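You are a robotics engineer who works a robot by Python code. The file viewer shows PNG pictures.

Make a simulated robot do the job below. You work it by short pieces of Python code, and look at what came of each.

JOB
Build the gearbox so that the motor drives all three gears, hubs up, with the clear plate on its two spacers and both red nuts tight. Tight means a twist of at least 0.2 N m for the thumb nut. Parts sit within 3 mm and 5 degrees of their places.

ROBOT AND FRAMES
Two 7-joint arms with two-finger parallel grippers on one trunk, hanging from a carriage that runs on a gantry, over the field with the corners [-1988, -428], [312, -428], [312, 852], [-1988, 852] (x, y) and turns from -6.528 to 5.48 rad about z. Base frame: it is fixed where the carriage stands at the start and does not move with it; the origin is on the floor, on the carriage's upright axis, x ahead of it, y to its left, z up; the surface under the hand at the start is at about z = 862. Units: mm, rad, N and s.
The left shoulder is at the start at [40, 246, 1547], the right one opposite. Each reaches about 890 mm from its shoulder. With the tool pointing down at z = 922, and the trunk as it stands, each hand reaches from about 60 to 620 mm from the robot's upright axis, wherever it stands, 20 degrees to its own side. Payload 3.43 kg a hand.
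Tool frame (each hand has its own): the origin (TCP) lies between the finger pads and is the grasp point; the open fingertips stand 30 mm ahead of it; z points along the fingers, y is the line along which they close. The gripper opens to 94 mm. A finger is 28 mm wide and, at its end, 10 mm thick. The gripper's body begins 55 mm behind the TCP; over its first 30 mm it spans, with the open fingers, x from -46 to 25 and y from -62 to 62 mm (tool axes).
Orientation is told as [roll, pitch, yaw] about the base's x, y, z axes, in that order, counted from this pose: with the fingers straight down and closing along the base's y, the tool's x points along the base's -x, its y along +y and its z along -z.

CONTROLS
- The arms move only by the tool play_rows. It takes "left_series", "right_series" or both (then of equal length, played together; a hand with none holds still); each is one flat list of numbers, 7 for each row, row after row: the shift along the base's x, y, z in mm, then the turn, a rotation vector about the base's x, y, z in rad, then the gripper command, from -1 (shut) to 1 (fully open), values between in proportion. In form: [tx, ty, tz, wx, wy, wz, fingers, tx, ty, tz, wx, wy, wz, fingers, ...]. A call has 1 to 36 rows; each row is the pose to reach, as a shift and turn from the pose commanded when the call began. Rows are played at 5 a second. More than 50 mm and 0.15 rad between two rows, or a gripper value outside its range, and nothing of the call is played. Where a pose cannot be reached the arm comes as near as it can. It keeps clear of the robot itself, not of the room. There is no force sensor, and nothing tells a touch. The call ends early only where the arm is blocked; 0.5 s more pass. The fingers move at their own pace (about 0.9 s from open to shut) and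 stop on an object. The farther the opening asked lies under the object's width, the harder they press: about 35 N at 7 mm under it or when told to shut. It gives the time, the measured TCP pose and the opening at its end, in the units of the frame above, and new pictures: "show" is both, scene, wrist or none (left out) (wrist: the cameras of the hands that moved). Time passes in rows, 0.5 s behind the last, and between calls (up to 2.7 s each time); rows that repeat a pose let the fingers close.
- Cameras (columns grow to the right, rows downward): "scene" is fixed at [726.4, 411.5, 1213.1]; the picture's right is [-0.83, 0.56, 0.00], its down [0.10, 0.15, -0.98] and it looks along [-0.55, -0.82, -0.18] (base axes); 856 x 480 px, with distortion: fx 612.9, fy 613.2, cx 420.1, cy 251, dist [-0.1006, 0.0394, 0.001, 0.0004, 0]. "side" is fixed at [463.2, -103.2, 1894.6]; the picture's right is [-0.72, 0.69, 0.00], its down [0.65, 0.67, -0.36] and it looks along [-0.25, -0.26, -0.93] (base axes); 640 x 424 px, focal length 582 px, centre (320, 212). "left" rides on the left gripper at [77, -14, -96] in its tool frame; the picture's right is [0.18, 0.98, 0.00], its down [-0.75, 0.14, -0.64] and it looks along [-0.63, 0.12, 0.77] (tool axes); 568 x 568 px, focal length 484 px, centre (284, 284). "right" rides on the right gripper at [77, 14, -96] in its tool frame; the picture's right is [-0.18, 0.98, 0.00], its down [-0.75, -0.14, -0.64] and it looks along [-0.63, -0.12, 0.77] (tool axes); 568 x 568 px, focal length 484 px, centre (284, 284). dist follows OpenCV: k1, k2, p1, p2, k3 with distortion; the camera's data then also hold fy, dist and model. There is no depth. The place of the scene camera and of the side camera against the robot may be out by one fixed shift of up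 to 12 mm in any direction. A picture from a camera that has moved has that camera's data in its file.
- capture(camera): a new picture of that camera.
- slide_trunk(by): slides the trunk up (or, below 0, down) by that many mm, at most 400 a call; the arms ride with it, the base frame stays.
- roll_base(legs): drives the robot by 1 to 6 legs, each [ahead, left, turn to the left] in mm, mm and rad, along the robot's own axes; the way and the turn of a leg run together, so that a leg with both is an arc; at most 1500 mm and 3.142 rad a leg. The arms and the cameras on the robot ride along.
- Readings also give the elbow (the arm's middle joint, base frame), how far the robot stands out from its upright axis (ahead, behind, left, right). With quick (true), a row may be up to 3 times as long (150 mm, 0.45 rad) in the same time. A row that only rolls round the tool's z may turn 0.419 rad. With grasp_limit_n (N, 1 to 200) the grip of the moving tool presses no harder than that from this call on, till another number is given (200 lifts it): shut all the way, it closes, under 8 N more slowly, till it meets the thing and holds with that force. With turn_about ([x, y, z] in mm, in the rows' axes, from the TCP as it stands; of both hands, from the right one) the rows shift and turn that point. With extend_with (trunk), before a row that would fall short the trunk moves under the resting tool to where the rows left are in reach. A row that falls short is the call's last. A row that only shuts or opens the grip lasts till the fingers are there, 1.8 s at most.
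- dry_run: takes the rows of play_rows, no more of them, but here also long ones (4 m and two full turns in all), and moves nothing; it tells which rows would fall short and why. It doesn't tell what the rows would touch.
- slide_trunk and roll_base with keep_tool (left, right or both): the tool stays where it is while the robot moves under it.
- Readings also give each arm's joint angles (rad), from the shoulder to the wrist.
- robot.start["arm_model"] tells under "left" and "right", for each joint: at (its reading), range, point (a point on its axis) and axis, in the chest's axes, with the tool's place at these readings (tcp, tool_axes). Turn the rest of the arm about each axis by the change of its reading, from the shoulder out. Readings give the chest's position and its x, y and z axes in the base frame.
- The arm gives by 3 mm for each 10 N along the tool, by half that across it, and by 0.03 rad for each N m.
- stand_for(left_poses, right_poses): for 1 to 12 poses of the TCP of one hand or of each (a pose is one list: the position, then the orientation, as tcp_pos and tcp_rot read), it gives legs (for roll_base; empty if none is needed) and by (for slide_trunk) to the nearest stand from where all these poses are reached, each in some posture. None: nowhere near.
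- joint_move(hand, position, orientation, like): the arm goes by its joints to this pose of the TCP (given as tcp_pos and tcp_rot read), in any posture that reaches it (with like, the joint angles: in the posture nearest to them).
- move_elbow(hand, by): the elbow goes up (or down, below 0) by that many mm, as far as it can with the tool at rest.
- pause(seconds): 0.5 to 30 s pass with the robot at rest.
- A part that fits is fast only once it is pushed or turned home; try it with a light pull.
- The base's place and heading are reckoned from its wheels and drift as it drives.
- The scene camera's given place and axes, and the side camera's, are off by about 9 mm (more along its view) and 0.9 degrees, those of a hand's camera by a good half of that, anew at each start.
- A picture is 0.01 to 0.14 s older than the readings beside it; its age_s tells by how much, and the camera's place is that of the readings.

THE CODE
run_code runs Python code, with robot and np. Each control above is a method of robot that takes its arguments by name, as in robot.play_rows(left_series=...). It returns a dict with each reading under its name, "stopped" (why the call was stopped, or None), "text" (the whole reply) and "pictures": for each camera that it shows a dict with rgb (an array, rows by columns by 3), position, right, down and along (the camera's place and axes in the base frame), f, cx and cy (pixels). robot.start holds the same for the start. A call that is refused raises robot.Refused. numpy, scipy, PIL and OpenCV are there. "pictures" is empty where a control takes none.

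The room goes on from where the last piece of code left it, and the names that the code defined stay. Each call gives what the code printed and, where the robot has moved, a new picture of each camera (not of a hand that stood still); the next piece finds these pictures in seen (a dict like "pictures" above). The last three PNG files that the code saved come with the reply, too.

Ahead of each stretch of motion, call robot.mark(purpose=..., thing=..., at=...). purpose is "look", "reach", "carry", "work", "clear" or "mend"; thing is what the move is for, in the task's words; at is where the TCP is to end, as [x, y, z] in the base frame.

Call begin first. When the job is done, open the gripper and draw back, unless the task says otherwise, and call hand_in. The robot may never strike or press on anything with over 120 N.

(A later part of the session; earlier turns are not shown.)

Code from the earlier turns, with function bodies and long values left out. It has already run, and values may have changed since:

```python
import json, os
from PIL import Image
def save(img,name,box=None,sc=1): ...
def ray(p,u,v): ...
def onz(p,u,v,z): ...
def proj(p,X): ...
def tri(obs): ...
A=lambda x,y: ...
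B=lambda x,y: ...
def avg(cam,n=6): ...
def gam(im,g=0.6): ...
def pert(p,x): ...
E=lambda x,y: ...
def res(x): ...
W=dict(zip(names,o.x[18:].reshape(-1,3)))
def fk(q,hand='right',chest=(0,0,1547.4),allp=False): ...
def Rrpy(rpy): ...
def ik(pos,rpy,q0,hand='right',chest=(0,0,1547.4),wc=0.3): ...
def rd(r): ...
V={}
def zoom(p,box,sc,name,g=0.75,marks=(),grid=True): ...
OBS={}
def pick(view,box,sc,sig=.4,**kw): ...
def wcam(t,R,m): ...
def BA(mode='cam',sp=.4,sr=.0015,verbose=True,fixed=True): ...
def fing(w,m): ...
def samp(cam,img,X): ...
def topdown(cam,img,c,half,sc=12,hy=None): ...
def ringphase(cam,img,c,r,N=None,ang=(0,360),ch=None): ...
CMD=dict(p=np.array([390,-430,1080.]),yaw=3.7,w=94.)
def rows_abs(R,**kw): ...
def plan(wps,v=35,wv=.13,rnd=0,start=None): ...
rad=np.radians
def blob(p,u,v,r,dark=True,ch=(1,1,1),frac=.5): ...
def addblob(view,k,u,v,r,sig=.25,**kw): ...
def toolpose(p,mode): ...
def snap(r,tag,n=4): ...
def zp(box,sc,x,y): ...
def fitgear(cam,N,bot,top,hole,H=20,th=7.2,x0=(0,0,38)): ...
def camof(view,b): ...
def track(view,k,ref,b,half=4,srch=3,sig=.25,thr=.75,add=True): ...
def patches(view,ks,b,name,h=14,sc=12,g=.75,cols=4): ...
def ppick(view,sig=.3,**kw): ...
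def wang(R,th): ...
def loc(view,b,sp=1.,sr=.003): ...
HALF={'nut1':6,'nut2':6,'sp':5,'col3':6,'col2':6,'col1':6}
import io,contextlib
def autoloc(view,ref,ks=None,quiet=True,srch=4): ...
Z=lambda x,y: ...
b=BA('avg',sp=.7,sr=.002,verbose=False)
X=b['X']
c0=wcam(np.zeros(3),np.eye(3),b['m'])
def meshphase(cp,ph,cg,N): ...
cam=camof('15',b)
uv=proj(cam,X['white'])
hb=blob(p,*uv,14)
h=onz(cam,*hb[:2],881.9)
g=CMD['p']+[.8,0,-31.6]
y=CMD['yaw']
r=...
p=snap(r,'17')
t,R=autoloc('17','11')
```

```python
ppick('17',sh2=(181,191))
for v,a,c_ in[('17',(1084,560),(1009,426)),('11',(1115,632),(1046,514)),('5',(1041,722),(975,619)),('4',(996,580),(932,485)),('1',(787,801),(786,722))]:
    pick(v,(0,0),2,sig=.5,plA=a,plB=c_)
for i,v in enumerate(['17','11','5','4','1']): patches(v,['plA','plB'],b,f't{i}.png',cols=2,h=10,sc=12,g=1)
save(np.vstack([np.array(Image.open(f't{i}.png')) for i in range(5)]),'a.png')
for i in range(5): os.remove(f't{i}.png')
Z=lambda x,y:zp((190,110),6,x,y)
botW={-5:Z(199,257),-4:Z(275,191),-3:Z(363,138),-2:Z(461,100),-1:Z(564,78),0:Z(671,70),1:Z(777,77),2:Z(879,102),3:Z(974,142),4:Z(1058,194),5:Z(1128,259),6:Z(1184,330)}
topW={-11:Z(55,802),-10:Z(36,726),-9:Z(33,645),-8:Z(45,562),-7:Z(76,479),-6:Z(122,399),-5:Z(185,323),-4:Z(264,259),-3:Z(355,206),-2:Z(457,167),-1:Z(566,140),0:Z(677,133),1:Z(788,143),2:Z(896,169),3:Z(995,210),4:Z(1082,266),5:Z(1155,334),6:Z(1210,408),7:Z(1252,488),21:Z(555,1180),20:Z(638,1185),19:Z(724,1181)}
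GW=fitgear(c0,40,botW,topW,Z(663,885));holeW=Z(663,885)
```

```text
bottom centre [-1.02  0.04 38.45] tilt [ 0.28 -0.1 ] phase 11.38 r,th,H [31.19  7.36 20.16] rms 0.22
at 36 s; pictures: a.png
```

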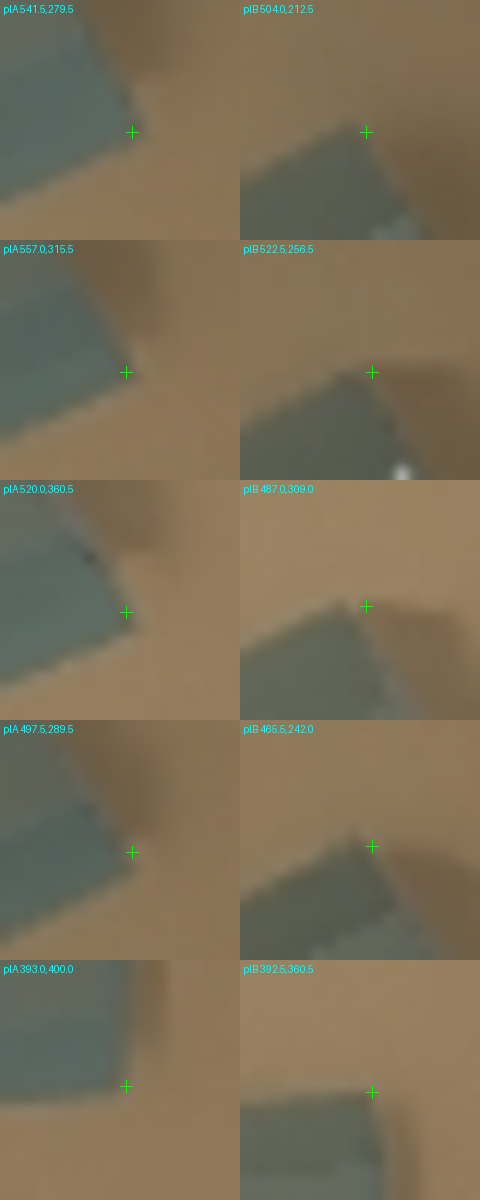

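```python
for i,(v,a,c_) in enumerate([('17',(147,137),(358,116)),('11',(141,380),(362,361)),('5',(141,631),(346,597)),('4',(143,873),(354,833)),('1',(124,1094),(370,1089))]):
    ppick(v,sig=.5,plA=(a[0],a[1]-240*i),plB=(c_[0],c_[1]-240*i))
def reBA(keep,verbose=False):
    global b,X,c0
    ALL={v:OBS[v] for v in OBS}
    for v in list(OBS):
        if v not in keep+['sc','sd']: OBS.pop(v)
    W.update(b['X'])
    b=BA('avg',sp=.7,sr=.002,verbose=verbose);X=b['X'];c0=wcam(np.zeros(3),np.eye(3),b['m'])
    f=io.StringIO()
    for v in ALL:
        if v not in OBS:
            OBS[v]=ALL[v]
            with contextlib.redirect_stdout(f):
                if len([k for k in OBS[v] if k in X]): loc(v,b,2)
KEEP=['0','1','2','4','5','11','17'];reBA(KEEP,True)
GW=fitgear(c0,40,botW,topW,holeW)
t,R=b['tp']['17'];gb=t+R@GW[:3];d=X['sh3']-gb;print(gb,X['sh3'],d,X['col3'],t-CMD['p'])
cam=b['cams']['17'];pp=ringphase(cam,p['rgb'],[*X['sh2'][:2],940.4],8.8,12,ch=[1,1,0]);print(pp,ringphase(cam,p['rgb'],[*X['sh2'][:2],927.6],26.8,36,ang=(-90,120),ch=[1,1,-1]))
print(meshphase(X['sh2'],pp[1],X['sh3'],40),wang(R,GW[5])%9)
a=np.radians(np.arange(12)*30+16.2)
zoom(p,(190,35,285,130),10,'b.png',marks=list(proj(cam,np.c_[X['sh2'][0]+10.2*np.cos(a),X['sh2'][1]+10.2*np.sin(a),0*a+940.4])))
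```

```text
avg cost 33.7 mount [ 4.24 -2.85  5.13] [ 0.06 -0.49  0.12] 0.0001 +- [0.41 0.35 0.55] [0.09 0.1  0.16]
1 rms 0.19 {}
0 rms 0.16 {}
sc rms 0.47 {}
sd rms 0.38 {}
2 rms 0.07 {}
4 rms 0.18 {}
5 rms 0.16 {}
11 rms 0.09 {}
17 rms 0.13 {}
1 [ 0.59 -0.37  0.16] [-0.21 -0.95  0.67]
0 [-0.18 -0.24 -0.11] [-0.09  0.82  0.26]
2 [-0.52  0.46  0.62] [-0.22  0.73  0.14]
4 [-0.8  -0.5  -0.09] [-0.59  0.36 -0.54]
5 [ 0.43 -0.17 -1.25] [-0.45  1.02 -0.01]
11 [ 0.27  0.23 -0.43] [ 0.38  0.02 -0.61]
17 [0.1  0.61 0.94] [1.42 0.45 0.29]
c1 [ 373.02 -474.61  909.72] [0.39 0.38 0.76]
c2 [ 184.87 -474.15  909.74] [0.85 0.62 0.76]
c3 [ 184.99 -561.01  909.73] [0.91 0.72 0.77]
c4 [ 373.15 -561.48  909.73] [0.56 0.55 0.77]
col1 [ 313.85 -523.8   911.65] [0.44 0.35 0.86]
col2 [ 281.1  -508.41  919.94] [0.51 0.39 0.88]
col3 [ 244.12 -521.91  927.7 ] [0.63 0.42 0.77]
matA [ 519.92 -821.48  862.44] [2.7  4.35 1.84]
matB [  18.6  -817.25  862.16] [3.69 4.58 1.88]
matC [ 520.77 -229.74  861.2 ] [1.86 2.66 1.7 ]
matD [  20.49 -232.96  862.21] [1.96 1.73 1.34]
motor [ 344.07 -509.8   919.59] [0.41 0.34 0.82]
nut1 [ 240.41 -439.44  877.08] [0.57 0.46 0.82]
nut2 [ 139.37 -358.21  877.13] [1.   0.89 0.99]
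orange [ 379.6  -423.47  881.18] [0.46 0.41 1.  ]
pbA [ 351.94 -535.92  909.75] [0.42 0.37 0.76]
pbB [ 203.84 -505.71  909.73] [0.72 0.49 0.76]
plA [ 120.96 -651.84  869.16] [2.02 1.3  1.86]
plB [ 169.23 -625.53  862.13] [1.49 0.99 1.7 ]
postA [ 351.92 -535.9   969.5 ] [0.41 0.36 0.65]
postB [ 203.83 -505.69  969.46] [0.72 0.49 0.65]
scr1 [ 306.93 -481.69  910.58] [0.42 0.34 0.73]
scr2 [ 194.   -481.56  910.57] [0.81 0.6  0.74]
scr3 [ 194.02 -553.64  910.57] [0.76 0.56 0.74]
scr4 [ 306.89 -553.7   910.57] [0.47 0.39 0.74]
sh1 [ 313.82 -523.79  955.73] [0.44 0.35 0.68]
sh2 [ 281.11 -508.41  955.73] [0.5  0.38 0.69]
sh3 [ 244.12 -521.93  955.74] [0.62 0.42 0.68]
sp [ 199.31 -370.49  901.66] [0.78 0.74 0.88]
white [ 453.15 -513.56  881.49] [0.48 0.58 1.17]
yellow [ 466.66 -369.19  881.45] [0.71 0.67 1.32]
bottom centre [-1.    0.04 38.41] tilt [ 0.29 -0.08] phase 11.34 r,th,H [31.19  7.36 20.16] rms 0.22
[ 246.5  -522.13  960.32] [ 244.12 -521.93  955.74] [-2.37  0.2  -4.58] [ 244.12 -521.91  927.7 ] [ 2.97  0.25 -0.28]
(12, np.float64(15.39), np.float64(33.2)) (36, np.float64(5.49), np.float64(36.7))
7.986753934473835 7.734226443068396
at 36 s; pictures: b.png
```

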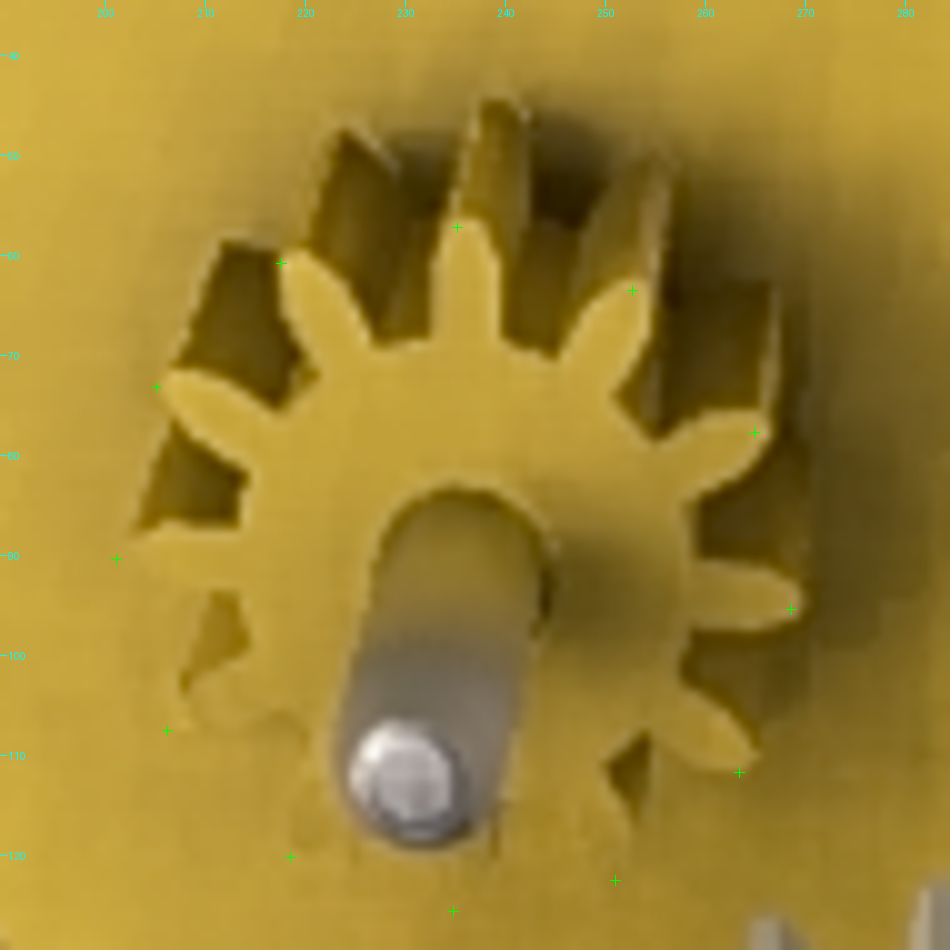

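```python
HALF.update(plA=6,plB=6,sh1=2.6,sh2=2.6,sh3=2.6)
c=CMD['p']+[d[0],d[1],-2.5];y=CMD['yaw']+rad(.1)
r=rows_abs([[*c,y,0]])
p=snap(r,'18');t,R=autoloc('18','17');gb=t+R@GW[:3];d=X['sh3']-gb;print('gear',gb,d)
if np.abs(d[:2]).max()<1.5:
    c=CMD['p']+[d[0],d[1],0]
    r=rows_abs([[*(c-[0,0,k]),y,0] for k in(.5,2.5,5.5,9)])
    p=snap(r,'19');t,R=autoloc('19','18');gb=t+R@GW[:3];print('gear',gb,wang(R,GW[5])%9,blob(p,*holeW,14),holeW)
```

```text
t 36.0 cmd [ 242.33 -522.3   996.5 ] 181.0 err [ 0.97  0.1  -0.2 ] [-0.004, -0.004, 0.002] w 17.7 stopped None q [0.586, 1.456, -1.522, 1.705, -0.653, -0.199, -1.443]
18 tcp [ 243.3 -522.2  996.3] [-0.004, -0.004, -3.122] w 17.7 cam in tool [ 75.94  13.91 -97.96] q [0.586, 1.456, -1.522, 1.705, -0.653, -0.199, -1.443]
   err tcp [ 0.97  0.1  -0.2 ] cam [ 0.82 -0.67 -0.01]
loc 18 [ 244.86 -522.92  996.74] tcp-cmd [ 2.53 -0.61  0.24] rms 0.42 n 6
  used ['nut1', 'nut2', 'sp', 'sh2', 'plA', 'plB']
gear [ 243.69 -522.83  958.33] [ 0.44  0.9  -2.59]
t 37.2 cmd [ 242.76 -521.4   987.5 ] 181.0 err [2.34 0.   0.7 ] [0.004, 0.001, -0.001] w 17.7 stopped None q [0.576, 1.433, -1.527, 1.688, -0.634, -0.213, -1.445]
19 tcp [ 245.1 -521.4  988.2] [0.004, 0.001, -3.125] w 17.7 cam in tool [ 75.5   13.14 -97.57] q [0.576, 1.433, -1.527, 1.688, -0.634, -0.213, -1.445]
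   err tcp [2.34 0.   0.7 ] cam [ 1.54 -0.27  0.59]
loc 19 [ 245.05 -521.48  988.11] tcp-cmd [ 2.29 -0.07  0.61] rms 0.46 n 6
  used ['nut1', 'nut2', 'sp', 'sh2', 'plA', 'plB']
gear [ 243.99 -521.59  949.7 ] 7.764868508667698 (np.float64(300.04), np.float64(257.05), np.float64(16.63)) (300.0, 257.0)
at 37 s; pictures: scene, right, side
```

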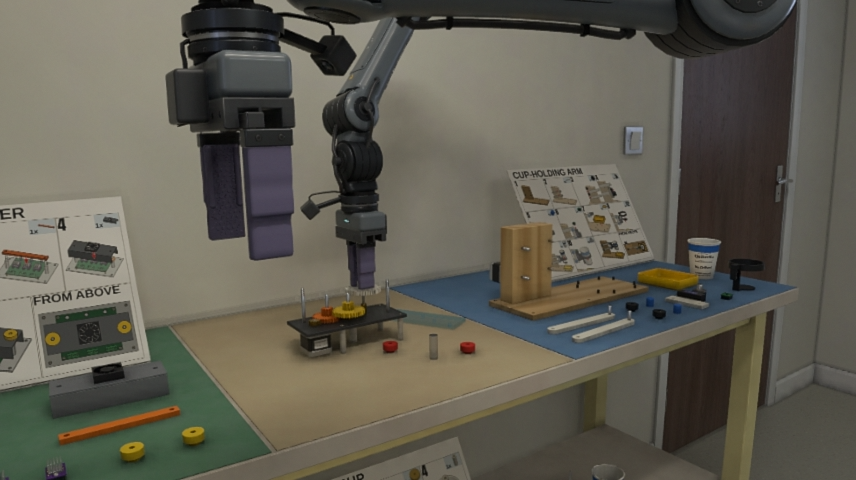

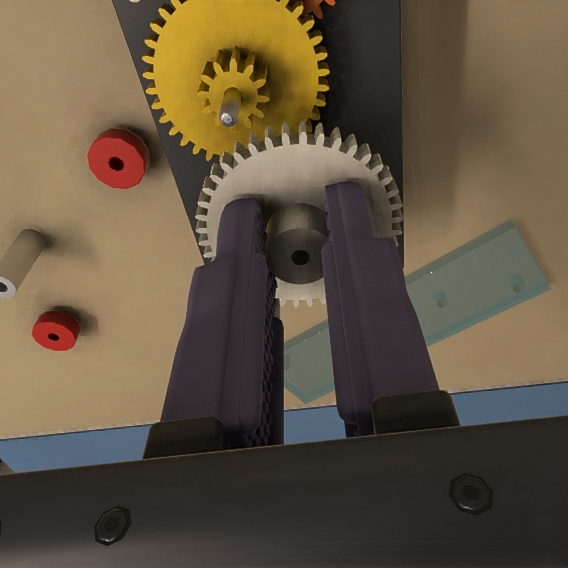

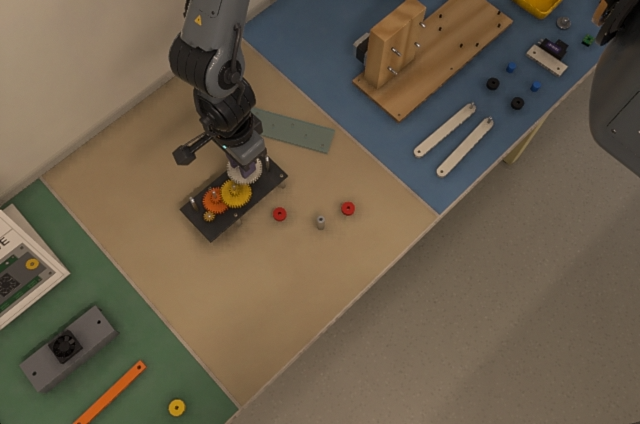

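```python
c=CMD['p'].copy()+[0,-.2,0];y=CMD['yaw']+rad(.1)
r=rows_abs([[*(c-[0,0,k]),y,0] for k in(5,8.5,11,14)])
p=snap(r,'20');t,R=autoloc('20','19');gb=t+R@GW[:3];print('gear',gb,wang(R,GW[5])%9)
if gb[2]<936.5:
    dz=gb[2]-927.9;c=CMD['p'].copy()
    r=rows_abs([[*(c-[0,0,dz*k]),y,0] for k in(.6,1)])
    p=snap(r,'21');t,R=autoloc('21','20');print('gear',t+R@GW[:3])
save(gam(p['rgb'],.7),'a.png',(130,30,430,330),4)
```

```text
t 38.3 cmd [ 242.76 -521.6   973.5 ] 181.1 err [ 0.74 -1.1  -0.1 ] [-0.003, 0.003, -0.001] w 17.7 stopped None q [0.559, 1.403, -1.534, 1.644, -0.604, -0.201, -1.459]
20 tcp [ 243.5 -522.7  973.4] [-0.003, 0.003, -3.123] w 17.7 cam in tool [ 76.56  12.73 -97.81] q [0.559, 1.403, -1.534, 1.644, -0.604, -0.201, -1.459]
   err tcp [ 0.74 -1.1  -0.1 ] cam [ 1.11 -1.05 -0.07]
loc 20 [ 244.68 -521.72  973.64] tcp-cmd [ 1.92 -0.12  0.14] rms 0.72 n 5
  used ['nut1', 'nut2', 'sh2', 'plA', 'plB']
gear [ 243.79 -521.73  935.23] 7.756728733428018
t 39.0 cmd [ 242.76 -521.6   966.17] 181.1 err [ 2.24 -0.9   1.03] [-0.003, 0.003, -0.003] w 17.7 stopped None q [0.55, 1.386, -1.538, 1.621, -0.593, -0.199, -1.463]
21 tcp [ 245.  -522.5  967.2] [-0.003, 0.003, -3.125] w 17.7 cam in tool [ 76.01  11.46 -97.81] q [0.55, 1.386, -1.538, 1.621, -0.593, -0.199, -1.463]
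   err tcp [ 2.24 -0.9   1.03] cam [1.91 0.03 1.12]
loc 21 [ 244.61 -521.66  967.6 ] tcp-cmd [ 1.84 -0.06  1.43] rms 1.65 n 5
drop ['plA']
loc 21 [ 244.51 -521.6   967.41] tcp-cmd [1.75 0.   1.24] rms 0.09 n 4
  used ['nut1', 'nut2', 'sh2', 'plB']
gear [ 243.61 -521.6   928.99]
at 39 s; pictures: scene, right, side, a.png
```

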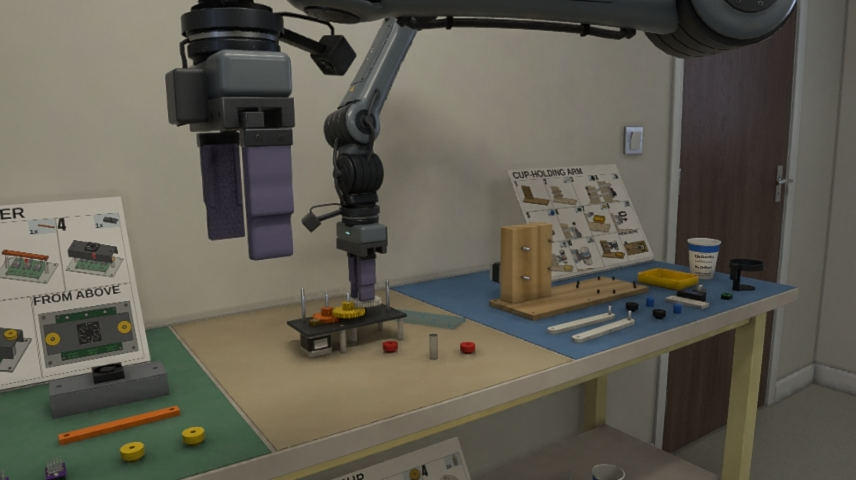

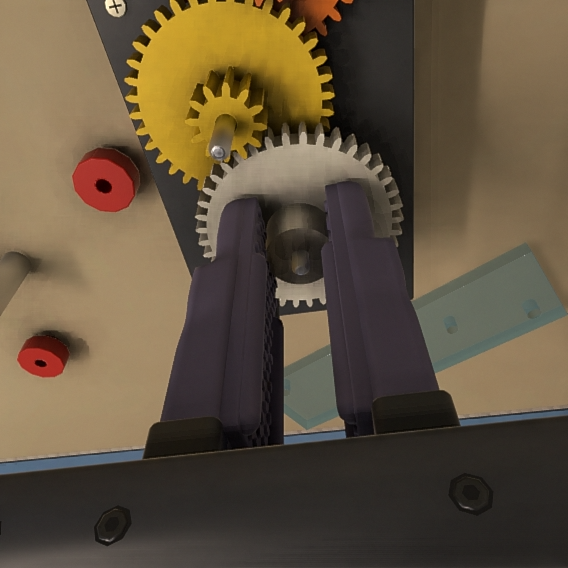

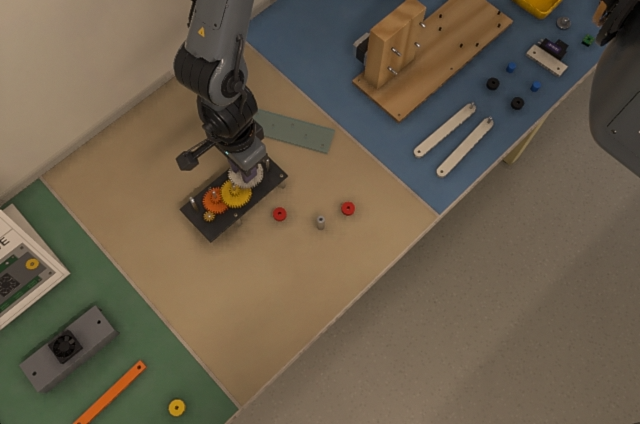

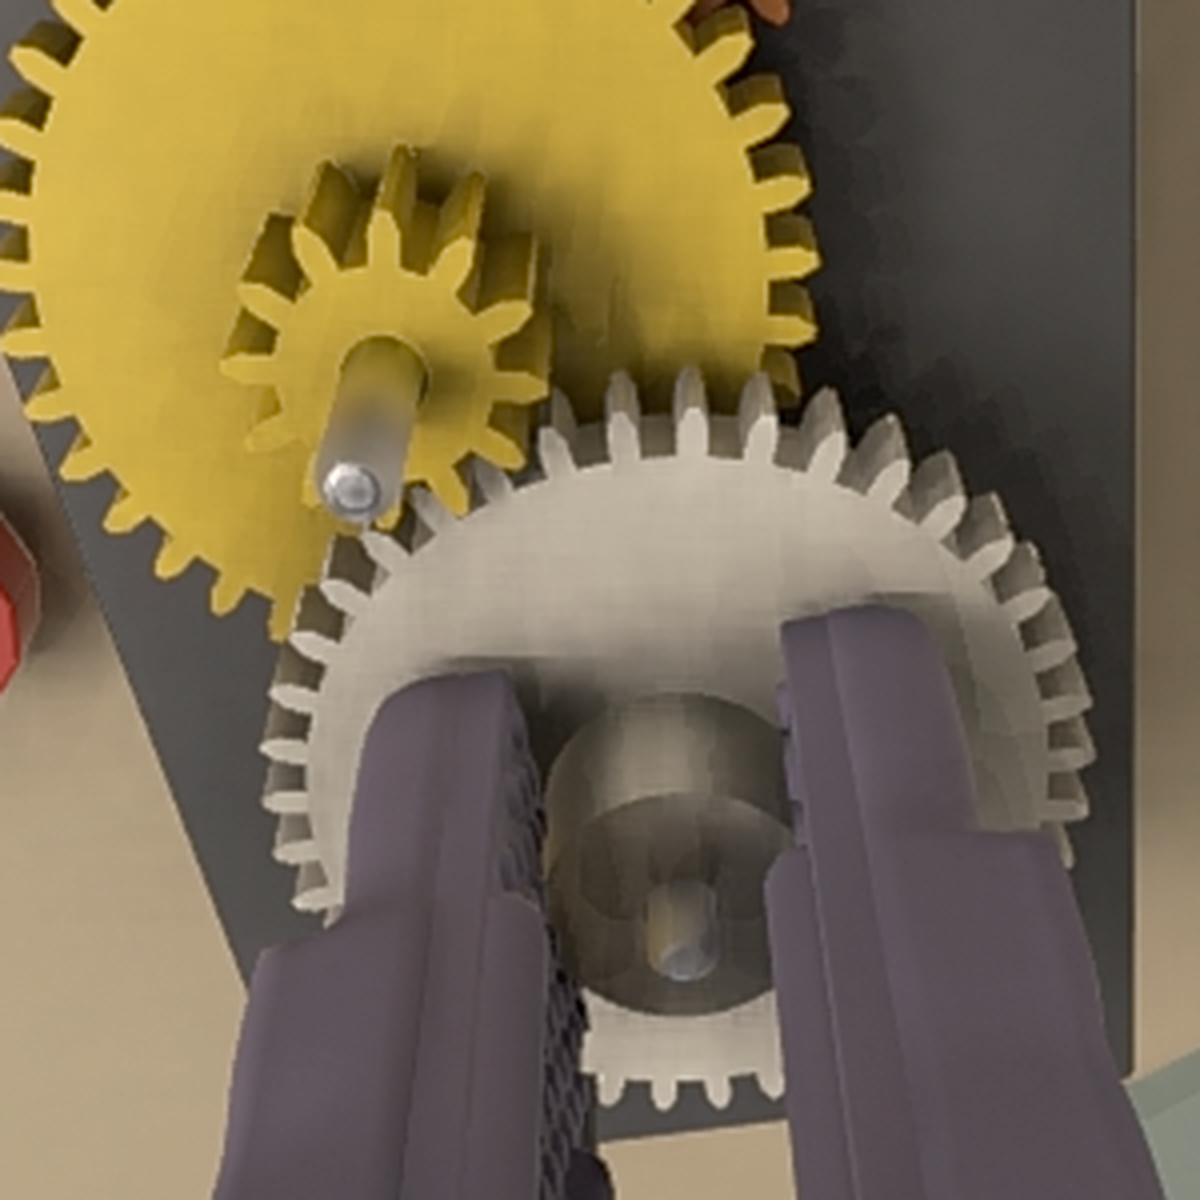

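```python
c=CMD['p'].copy();y=CMD['yaw']
robot.mark(purpose='clear',thing='white gear',at=[c[0],c[1],1012])
r=rows_abs([[*c,y,29]])
robot.mark(purpose='reach',thing='spacer',at=[199.3,-370.5,920])
r=rows_abs(plan([[c[0],c[1],1018,y,32],[210,-400,1012,y,34],[199.3,-370.5,985,y,34],[199.3,-370.5,950,y,34]],rnd=.6))
```

```text
t 39.9 cmd [ 242.76 -521.6   966.17] 181.1 err [-0.36  0.1  -0.17] [-0.003, 0.003, -0.003] w 28.8 stopped None q [0.548, 1.388, -1.539, 1.623, -0.59, -0.199, -1.464]
t 42.2 cmd [ 199.3 -370.5  950. ] 181.1 err [ 1.2 -0.7 -2.1] [-0.002, -0.001, -0.002] w 34.0 stopped None q [0.546, 1.243, -1.662, 1.89, -0.552, -0.555, -1.241]
at 42 s; pictures: scene, right, side
```

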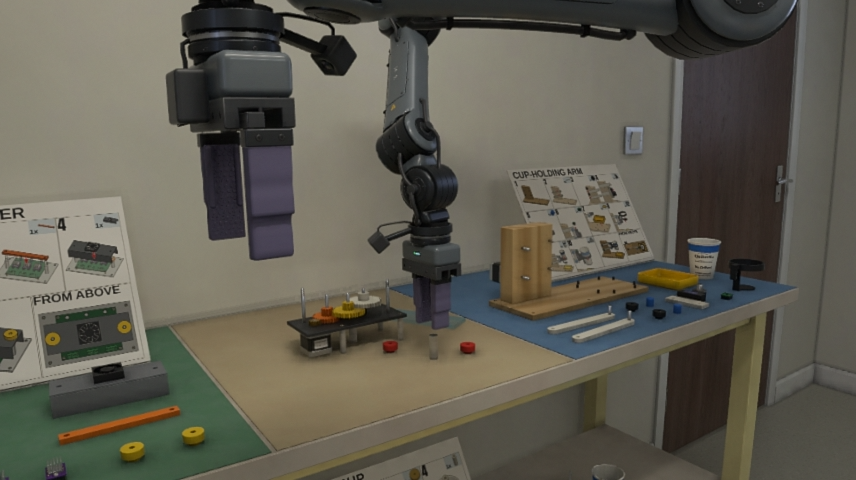

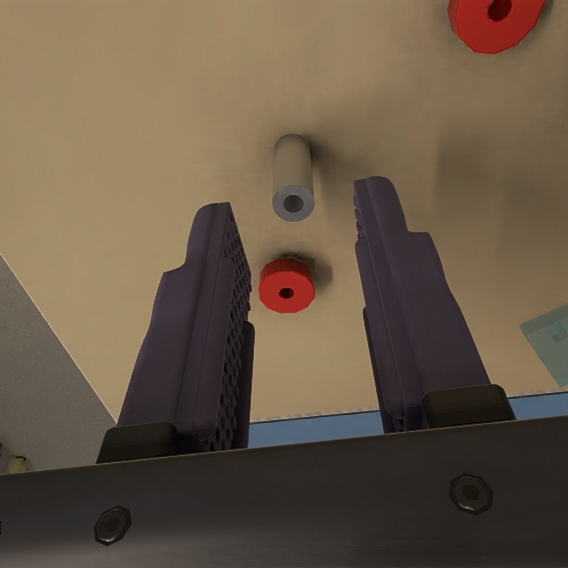

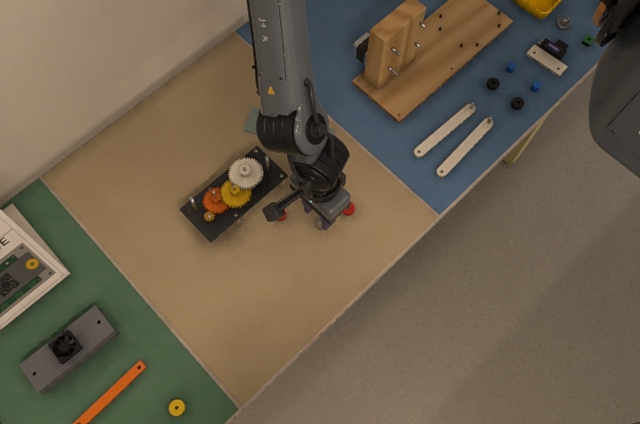

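```python
p=snap(r,'22');t,R=autoloc('22','11',['sp','nut2']);print(X['sp']-t)
sc22=avg('scene');zoom(sc22,(280,280,440,365),8,'a.png',.6)
zoom(p,(200,110,400,300),5,'b.png')
```

```text
22 tcp [ 200.5 -371.2  947.9] [-0.002, -0.001, -3.124] w 34.0 cam in tool [ 75.37  13.63 -98.4 ] q [0.546, 1.243, -1.662, 1.89, -0.552, -0.555, -1.241]
   err tcp [ 1.2 -0.7 -2.1] cam [ 0.23 -1.6  -1.34]
loc 22 [ 199.94 -371.98  948.86] tcp-cmd [ 0.64 -1.48 -1.14] rms 0.04 n 2
  used ['sp', 'nut2']
[ -0.64   1.49 -47.2 ]
at 42 s; pictures: a.png, b.png
```

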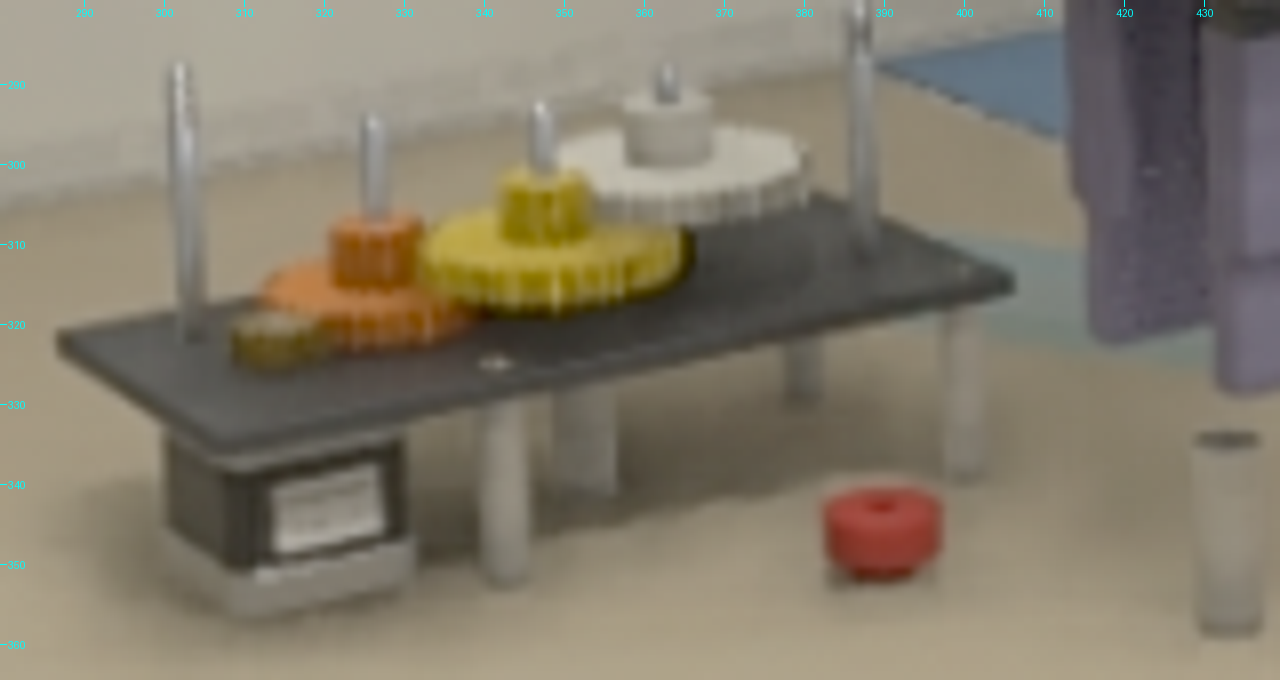

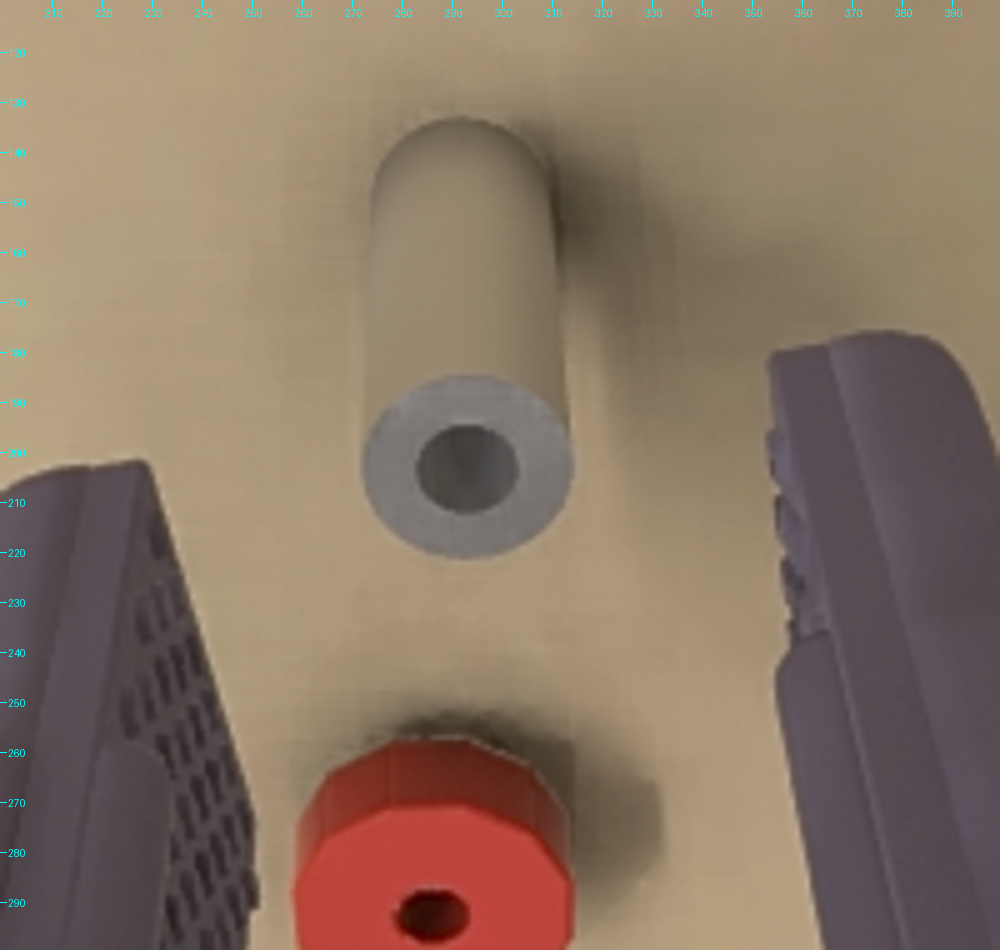

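```python
g=CMD['p']+[-.6,1.3,-28.6];y=CMD['yaw']
robot.mark(purpose='reach',thing='spacer',at=g.tolist())
r=rows_abs([[g[0],g[1],g[2]+18,y,30],[g[0],g[1],g[2]+5,y,26],[*g,y,22],[*g,y,18],[*g,y,0]])
p=snap(r,'23');t,R=autoloc('23','22',['nut2'])
if 9<r['right_gripper_width']<16:
    robot.mark(purpose='carry',thing='spacer',at=[204,-505.7,969])
    r=rows_abs(plan([[g[0],g[1],1000,y,0],[202,-440,1055,y,0],[203.8,-505.7,1055,y,0],[203.8,-505.7,1036,y,0]],rnd=.6))
```

```text
t 43.8 cmd [ 198.7 -369.2  921.4] 181.1 err [-1.   1.3  0. ] [-0.002, -0.001, -0.002] w 12.5 stopped None q [0.513, 1.176, -1.672, 1.798, -0.497, -0.541, -1.272]
23 tcp [ 197.7 -367.9  921.4] [-0.002, -0.001, -3.124] w 12.5 cam in tool [ 77.45  14.87 -96.21] q [0.513, 1.176, -1.672, 1.798, -0.497, -0.541, -1.272]
   err tcp [-1.   1.3  0. ] cam [ 0.12 -0.65 -1.41]
Traceback (most recent call last):
  File "code46", line 4, in <module>
    p=snap(r,'23');t,R=autoloc('23','22',['nut2'])
                       ~~~~~~~^^^^^^^^^^^^^^^^^^^^
  File "code26", line 10, in autoloc
    t,R=loc(view,b,sp=2,sr=.003)
        ~~~^^^^^^^^^^^^^^^^^^^^^
  File "code24", line 5, in loc
    t0,R0_=toolpose(V[view],'avg');ks=[k for k in OBS[view] if k in b['X']];ob=np.array([OBS[view][k] for k in ks]);P=np.array([b['X'][k] for k in ks])
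                                                  ~~~^^^^^^
KeyError: '23'
at 44 s; pictures: scene, right, side
```

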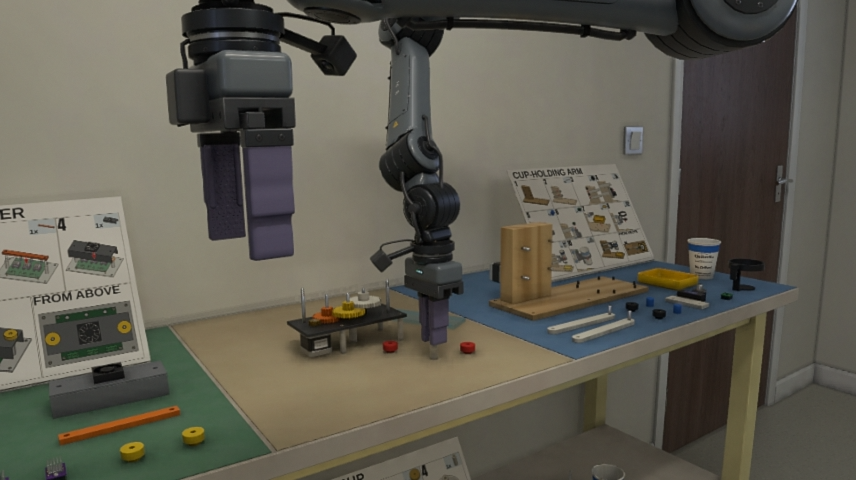

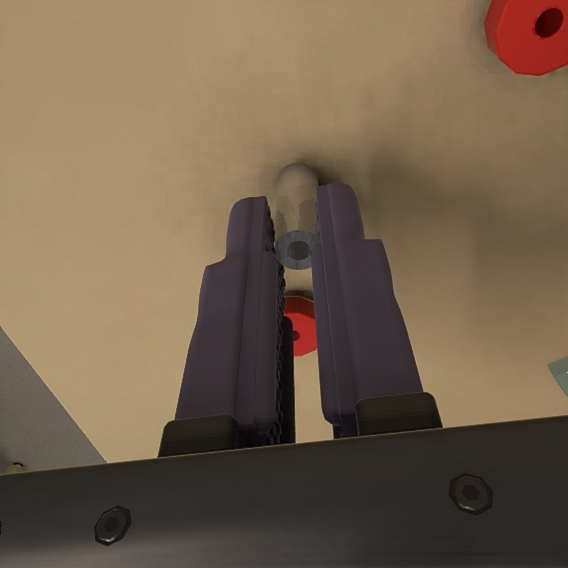

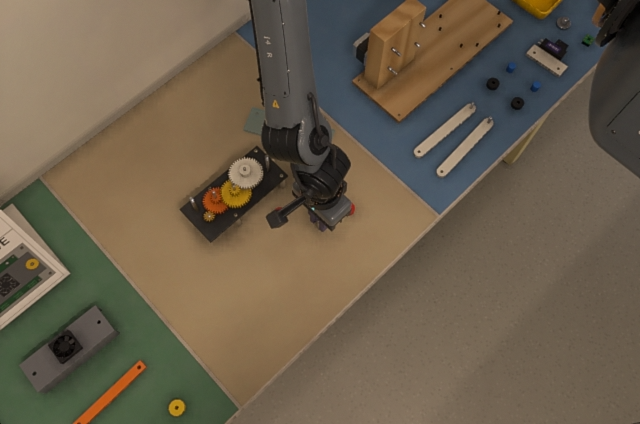

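```python
p=snap(r,'24')
zoom(p,(240,130,360,290),8,'a.png');save(gam(p['rgb'],.8),'b.png',None,2)
patches('24',['sh3','postB','scr2','scr3','c2','c3','nut2','plB'],b,'c.png')
```

```text
24 tcp [ 197.7 -367.9  921.4] [-0.002, -0.001, -3.124] w 12.5 cam in tool [ 77.45  14.87 -96.21] q [0.513, 1.176, -1.672, 1.798, -0.497, -0.541, -1.272]
   err tcp [-1.   1.3  0. ] cam [ 0.12 -0.65 -1.41]
at 44 s; pictures: a.png, b.png, c.png
```

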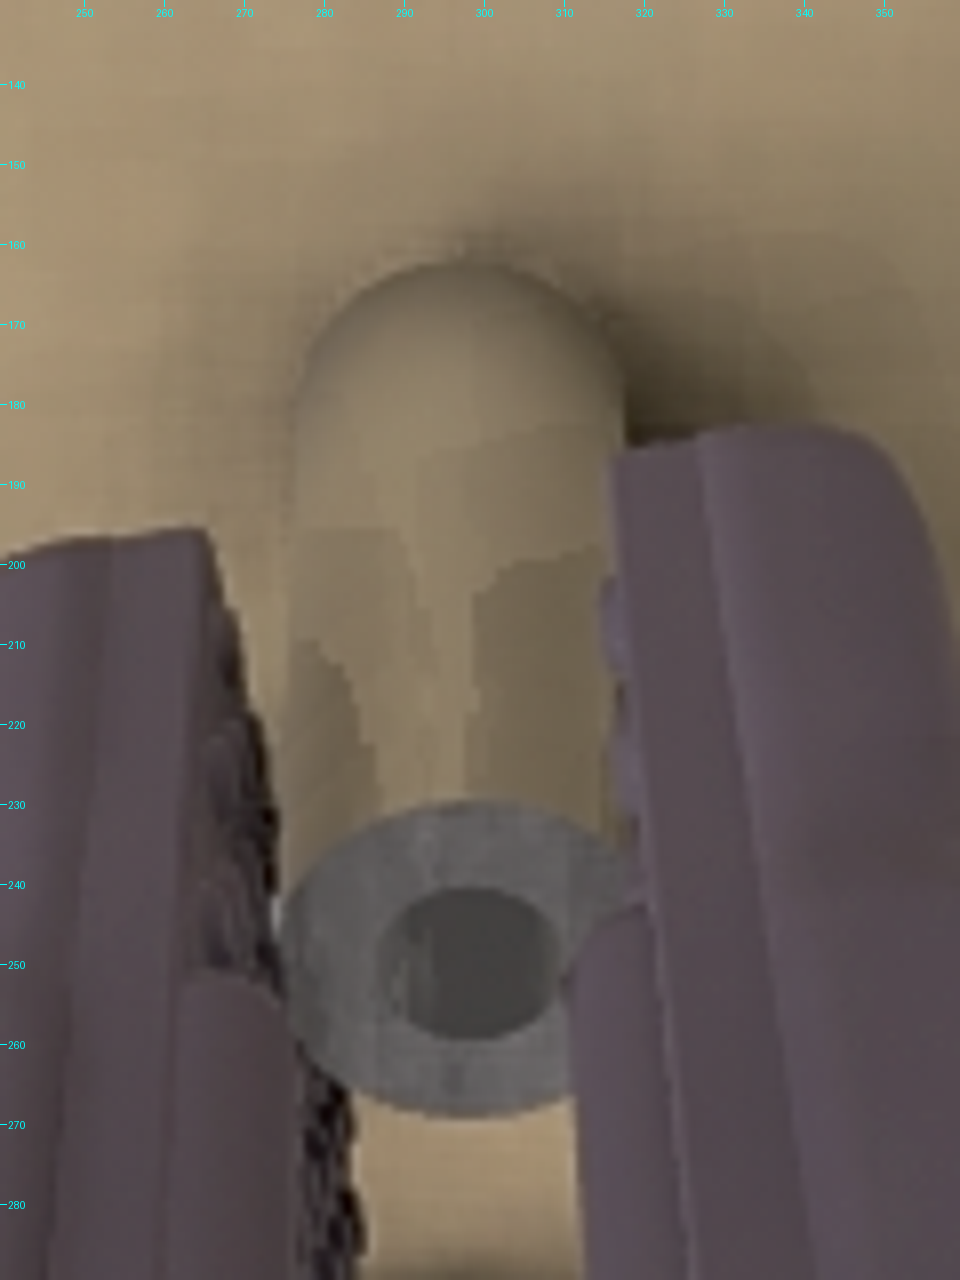

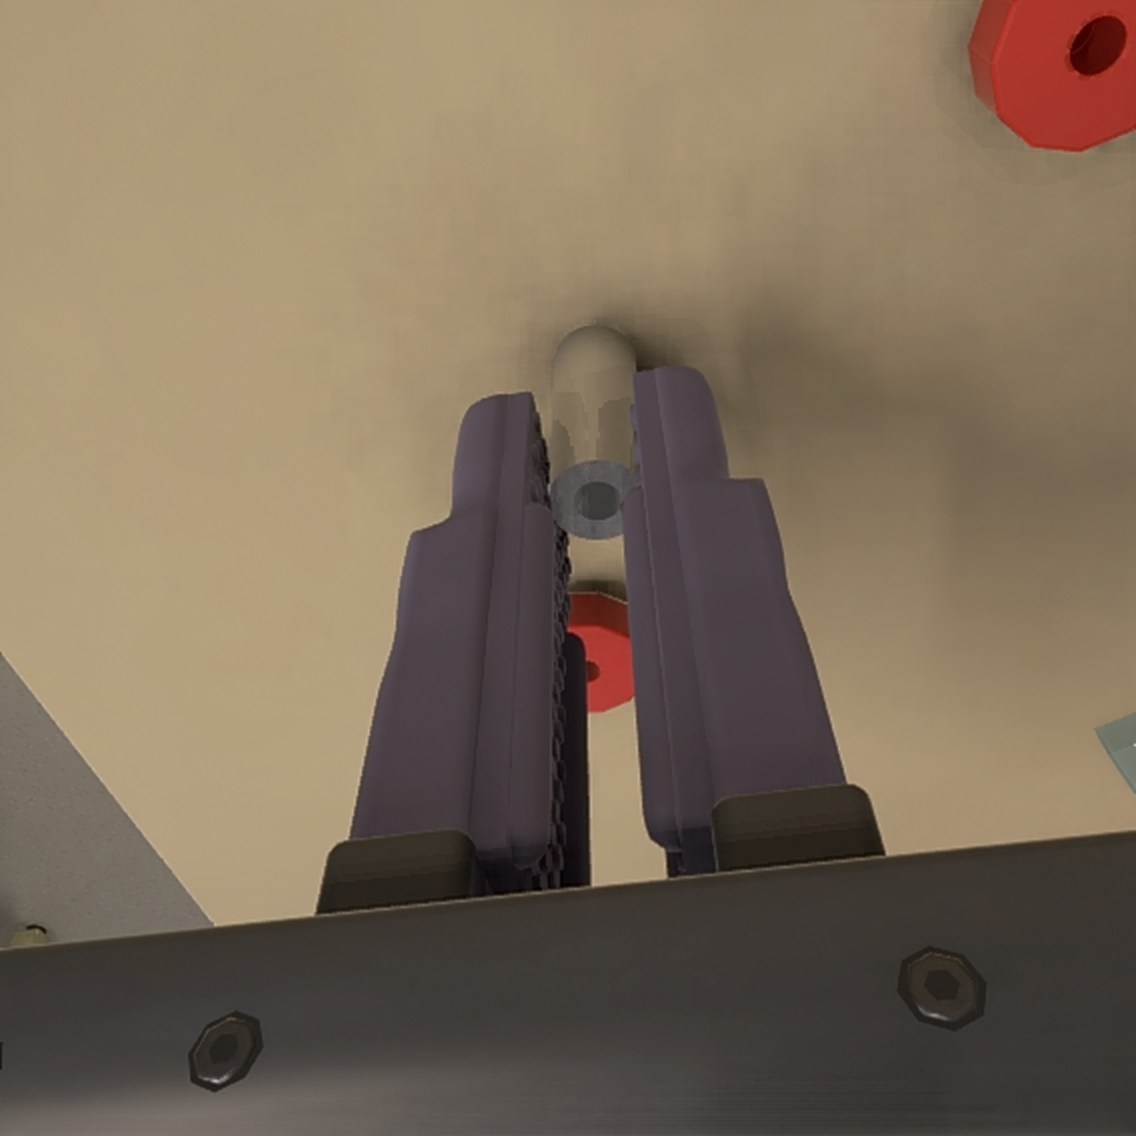

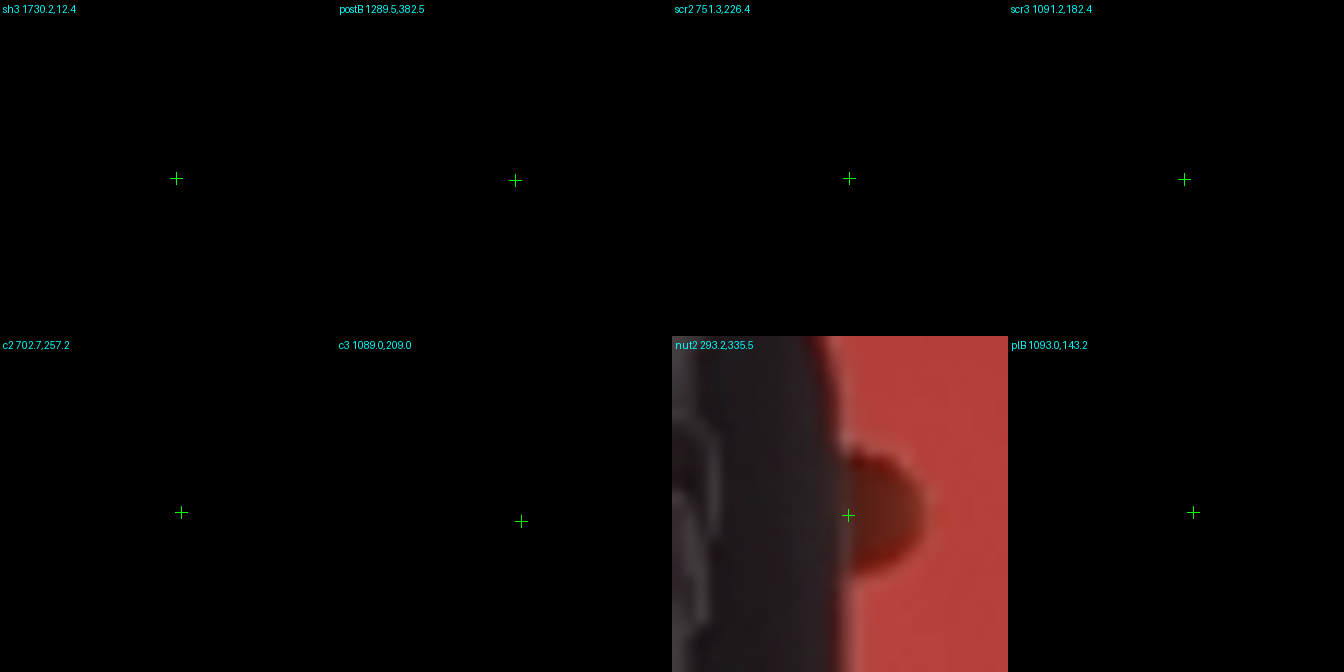

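```python
p=V['23'];addblob('23','nut1',548.5,22,22,ch=(1,0,0),sig=.6);OBS['23']['nut2']=(293.4,335.4,.6)
t,R=loc('23',b,1,.002)
topS=zp((240,130),8,470,962);botS=zp((240,130),8,458,261)
h=onz(b['cams']['23'],*topS,X['sp'][2]);GS_top=R.T@(h-t);print('top in tool',GS_top,h,X['sp'])
def circ(cam,c,r,R=np.eye(3),n=60):
    a=np.linspace(0,2*np.pi,n);return proj(cam,np.array(c)+(R@np.array([r*np.cos(a),r*np.sin(a),0*a])).T)
robot.mark(purpose='carry',thing='spacer',at=[204,-505.7,969])
g=CMD['p'].copy();y=CMD['yaw']
r=rows_abs(plan([[g[0],g[1],1000,y,0],[202,-440,1056,y,0],[203.8,-505.7,1056,y,0],[203.8,-505.7,1044,y,0]],rnd=.6))
```

```text
23 nut1 (np.float64(551.73), np.float64(22.4), np.float64(30.82)) None
loc 23 [ 198.54 -368.8   920.88] tcp-cmd [-0.16  0.4  -0.52] rms 0.17 n 2
top in tool [ 0.91 -0.03 19.21] [ 199.4  -368.72  901.66] [ 199.31 -370.49  901.66]
t 46.1 cmd [ 203.8 -505.7 1044. ] 181.1 err [-2.2 -0.  -0.7] [-0.002, -0.003, -0.002] w 12.5 stopped None q [0.592, 1.627, -1.552, 1.95, -0.639, -0.26, -1.398]
at 46 s; pictures: scene, right, side
```

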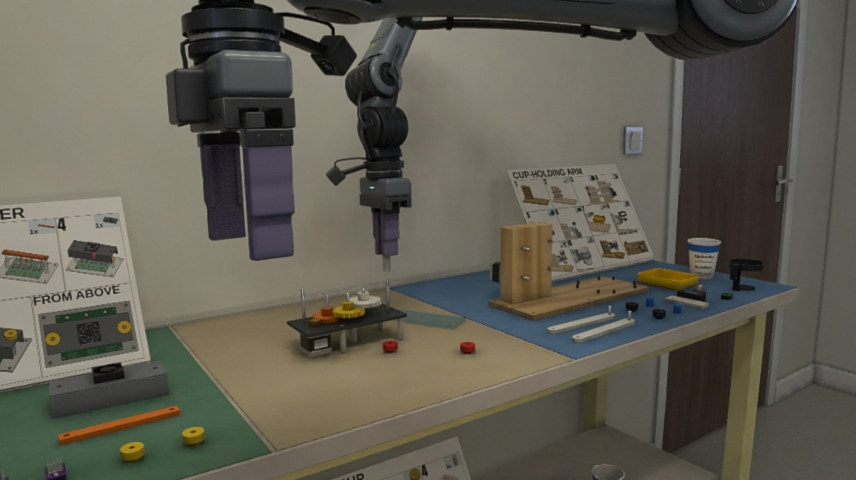

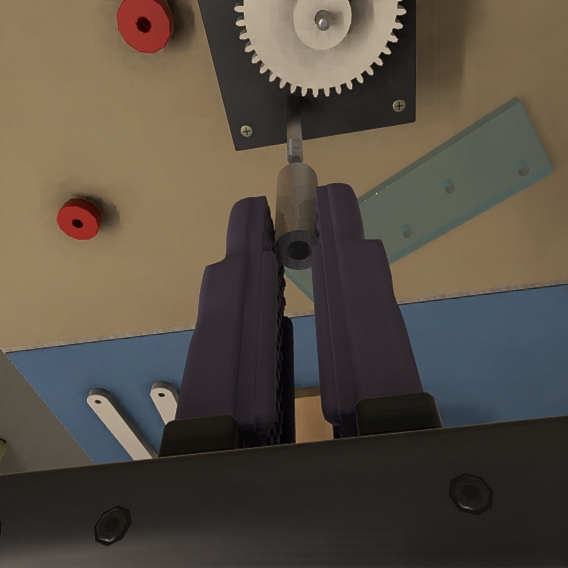

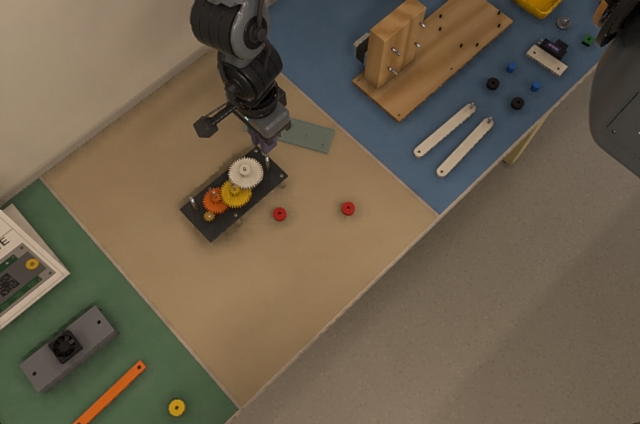

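```python
p=snap(r,'24');t,R=autoloc('24','17',['nut1','nut2','plA','plB'])
GSb=GS_top+[0,0,40]
zoom(p,(255,120,345,280),8,'a.png',.7,marks=[circ(c0,GS_top,7),circ(c0,GS_top,3.3),circ(c0,GSb,7),circ(b['cams']['24'],X['postB'],2)])
patches('24',['sh3','nut1','scr2','scr3','c2','c3','plA','plB'],b,'c.png')
```

```text
24 tcp [ 201.6 -505.7 1043.3] [-0.002, -0.003, -3.124] w 12.5 cam in tool [ 76.37  13.85 -98.46] q [0.592, 1.627, -1.552, 1.95, -0.639, -0.26, -1.398]
   err tcp [-2.2 -0.  -0.7] cam [-1.95 -1.01 -0.04]
loc 24 [ 202.85 -505.76 1042.85] tcp-cmd [-0.95 -0.06 -1.15] rms 1.03 n 4
  used ['nut1', 'nut2', 'plA', 'plB']
at 46 s; pictures: a.png, c.png
```

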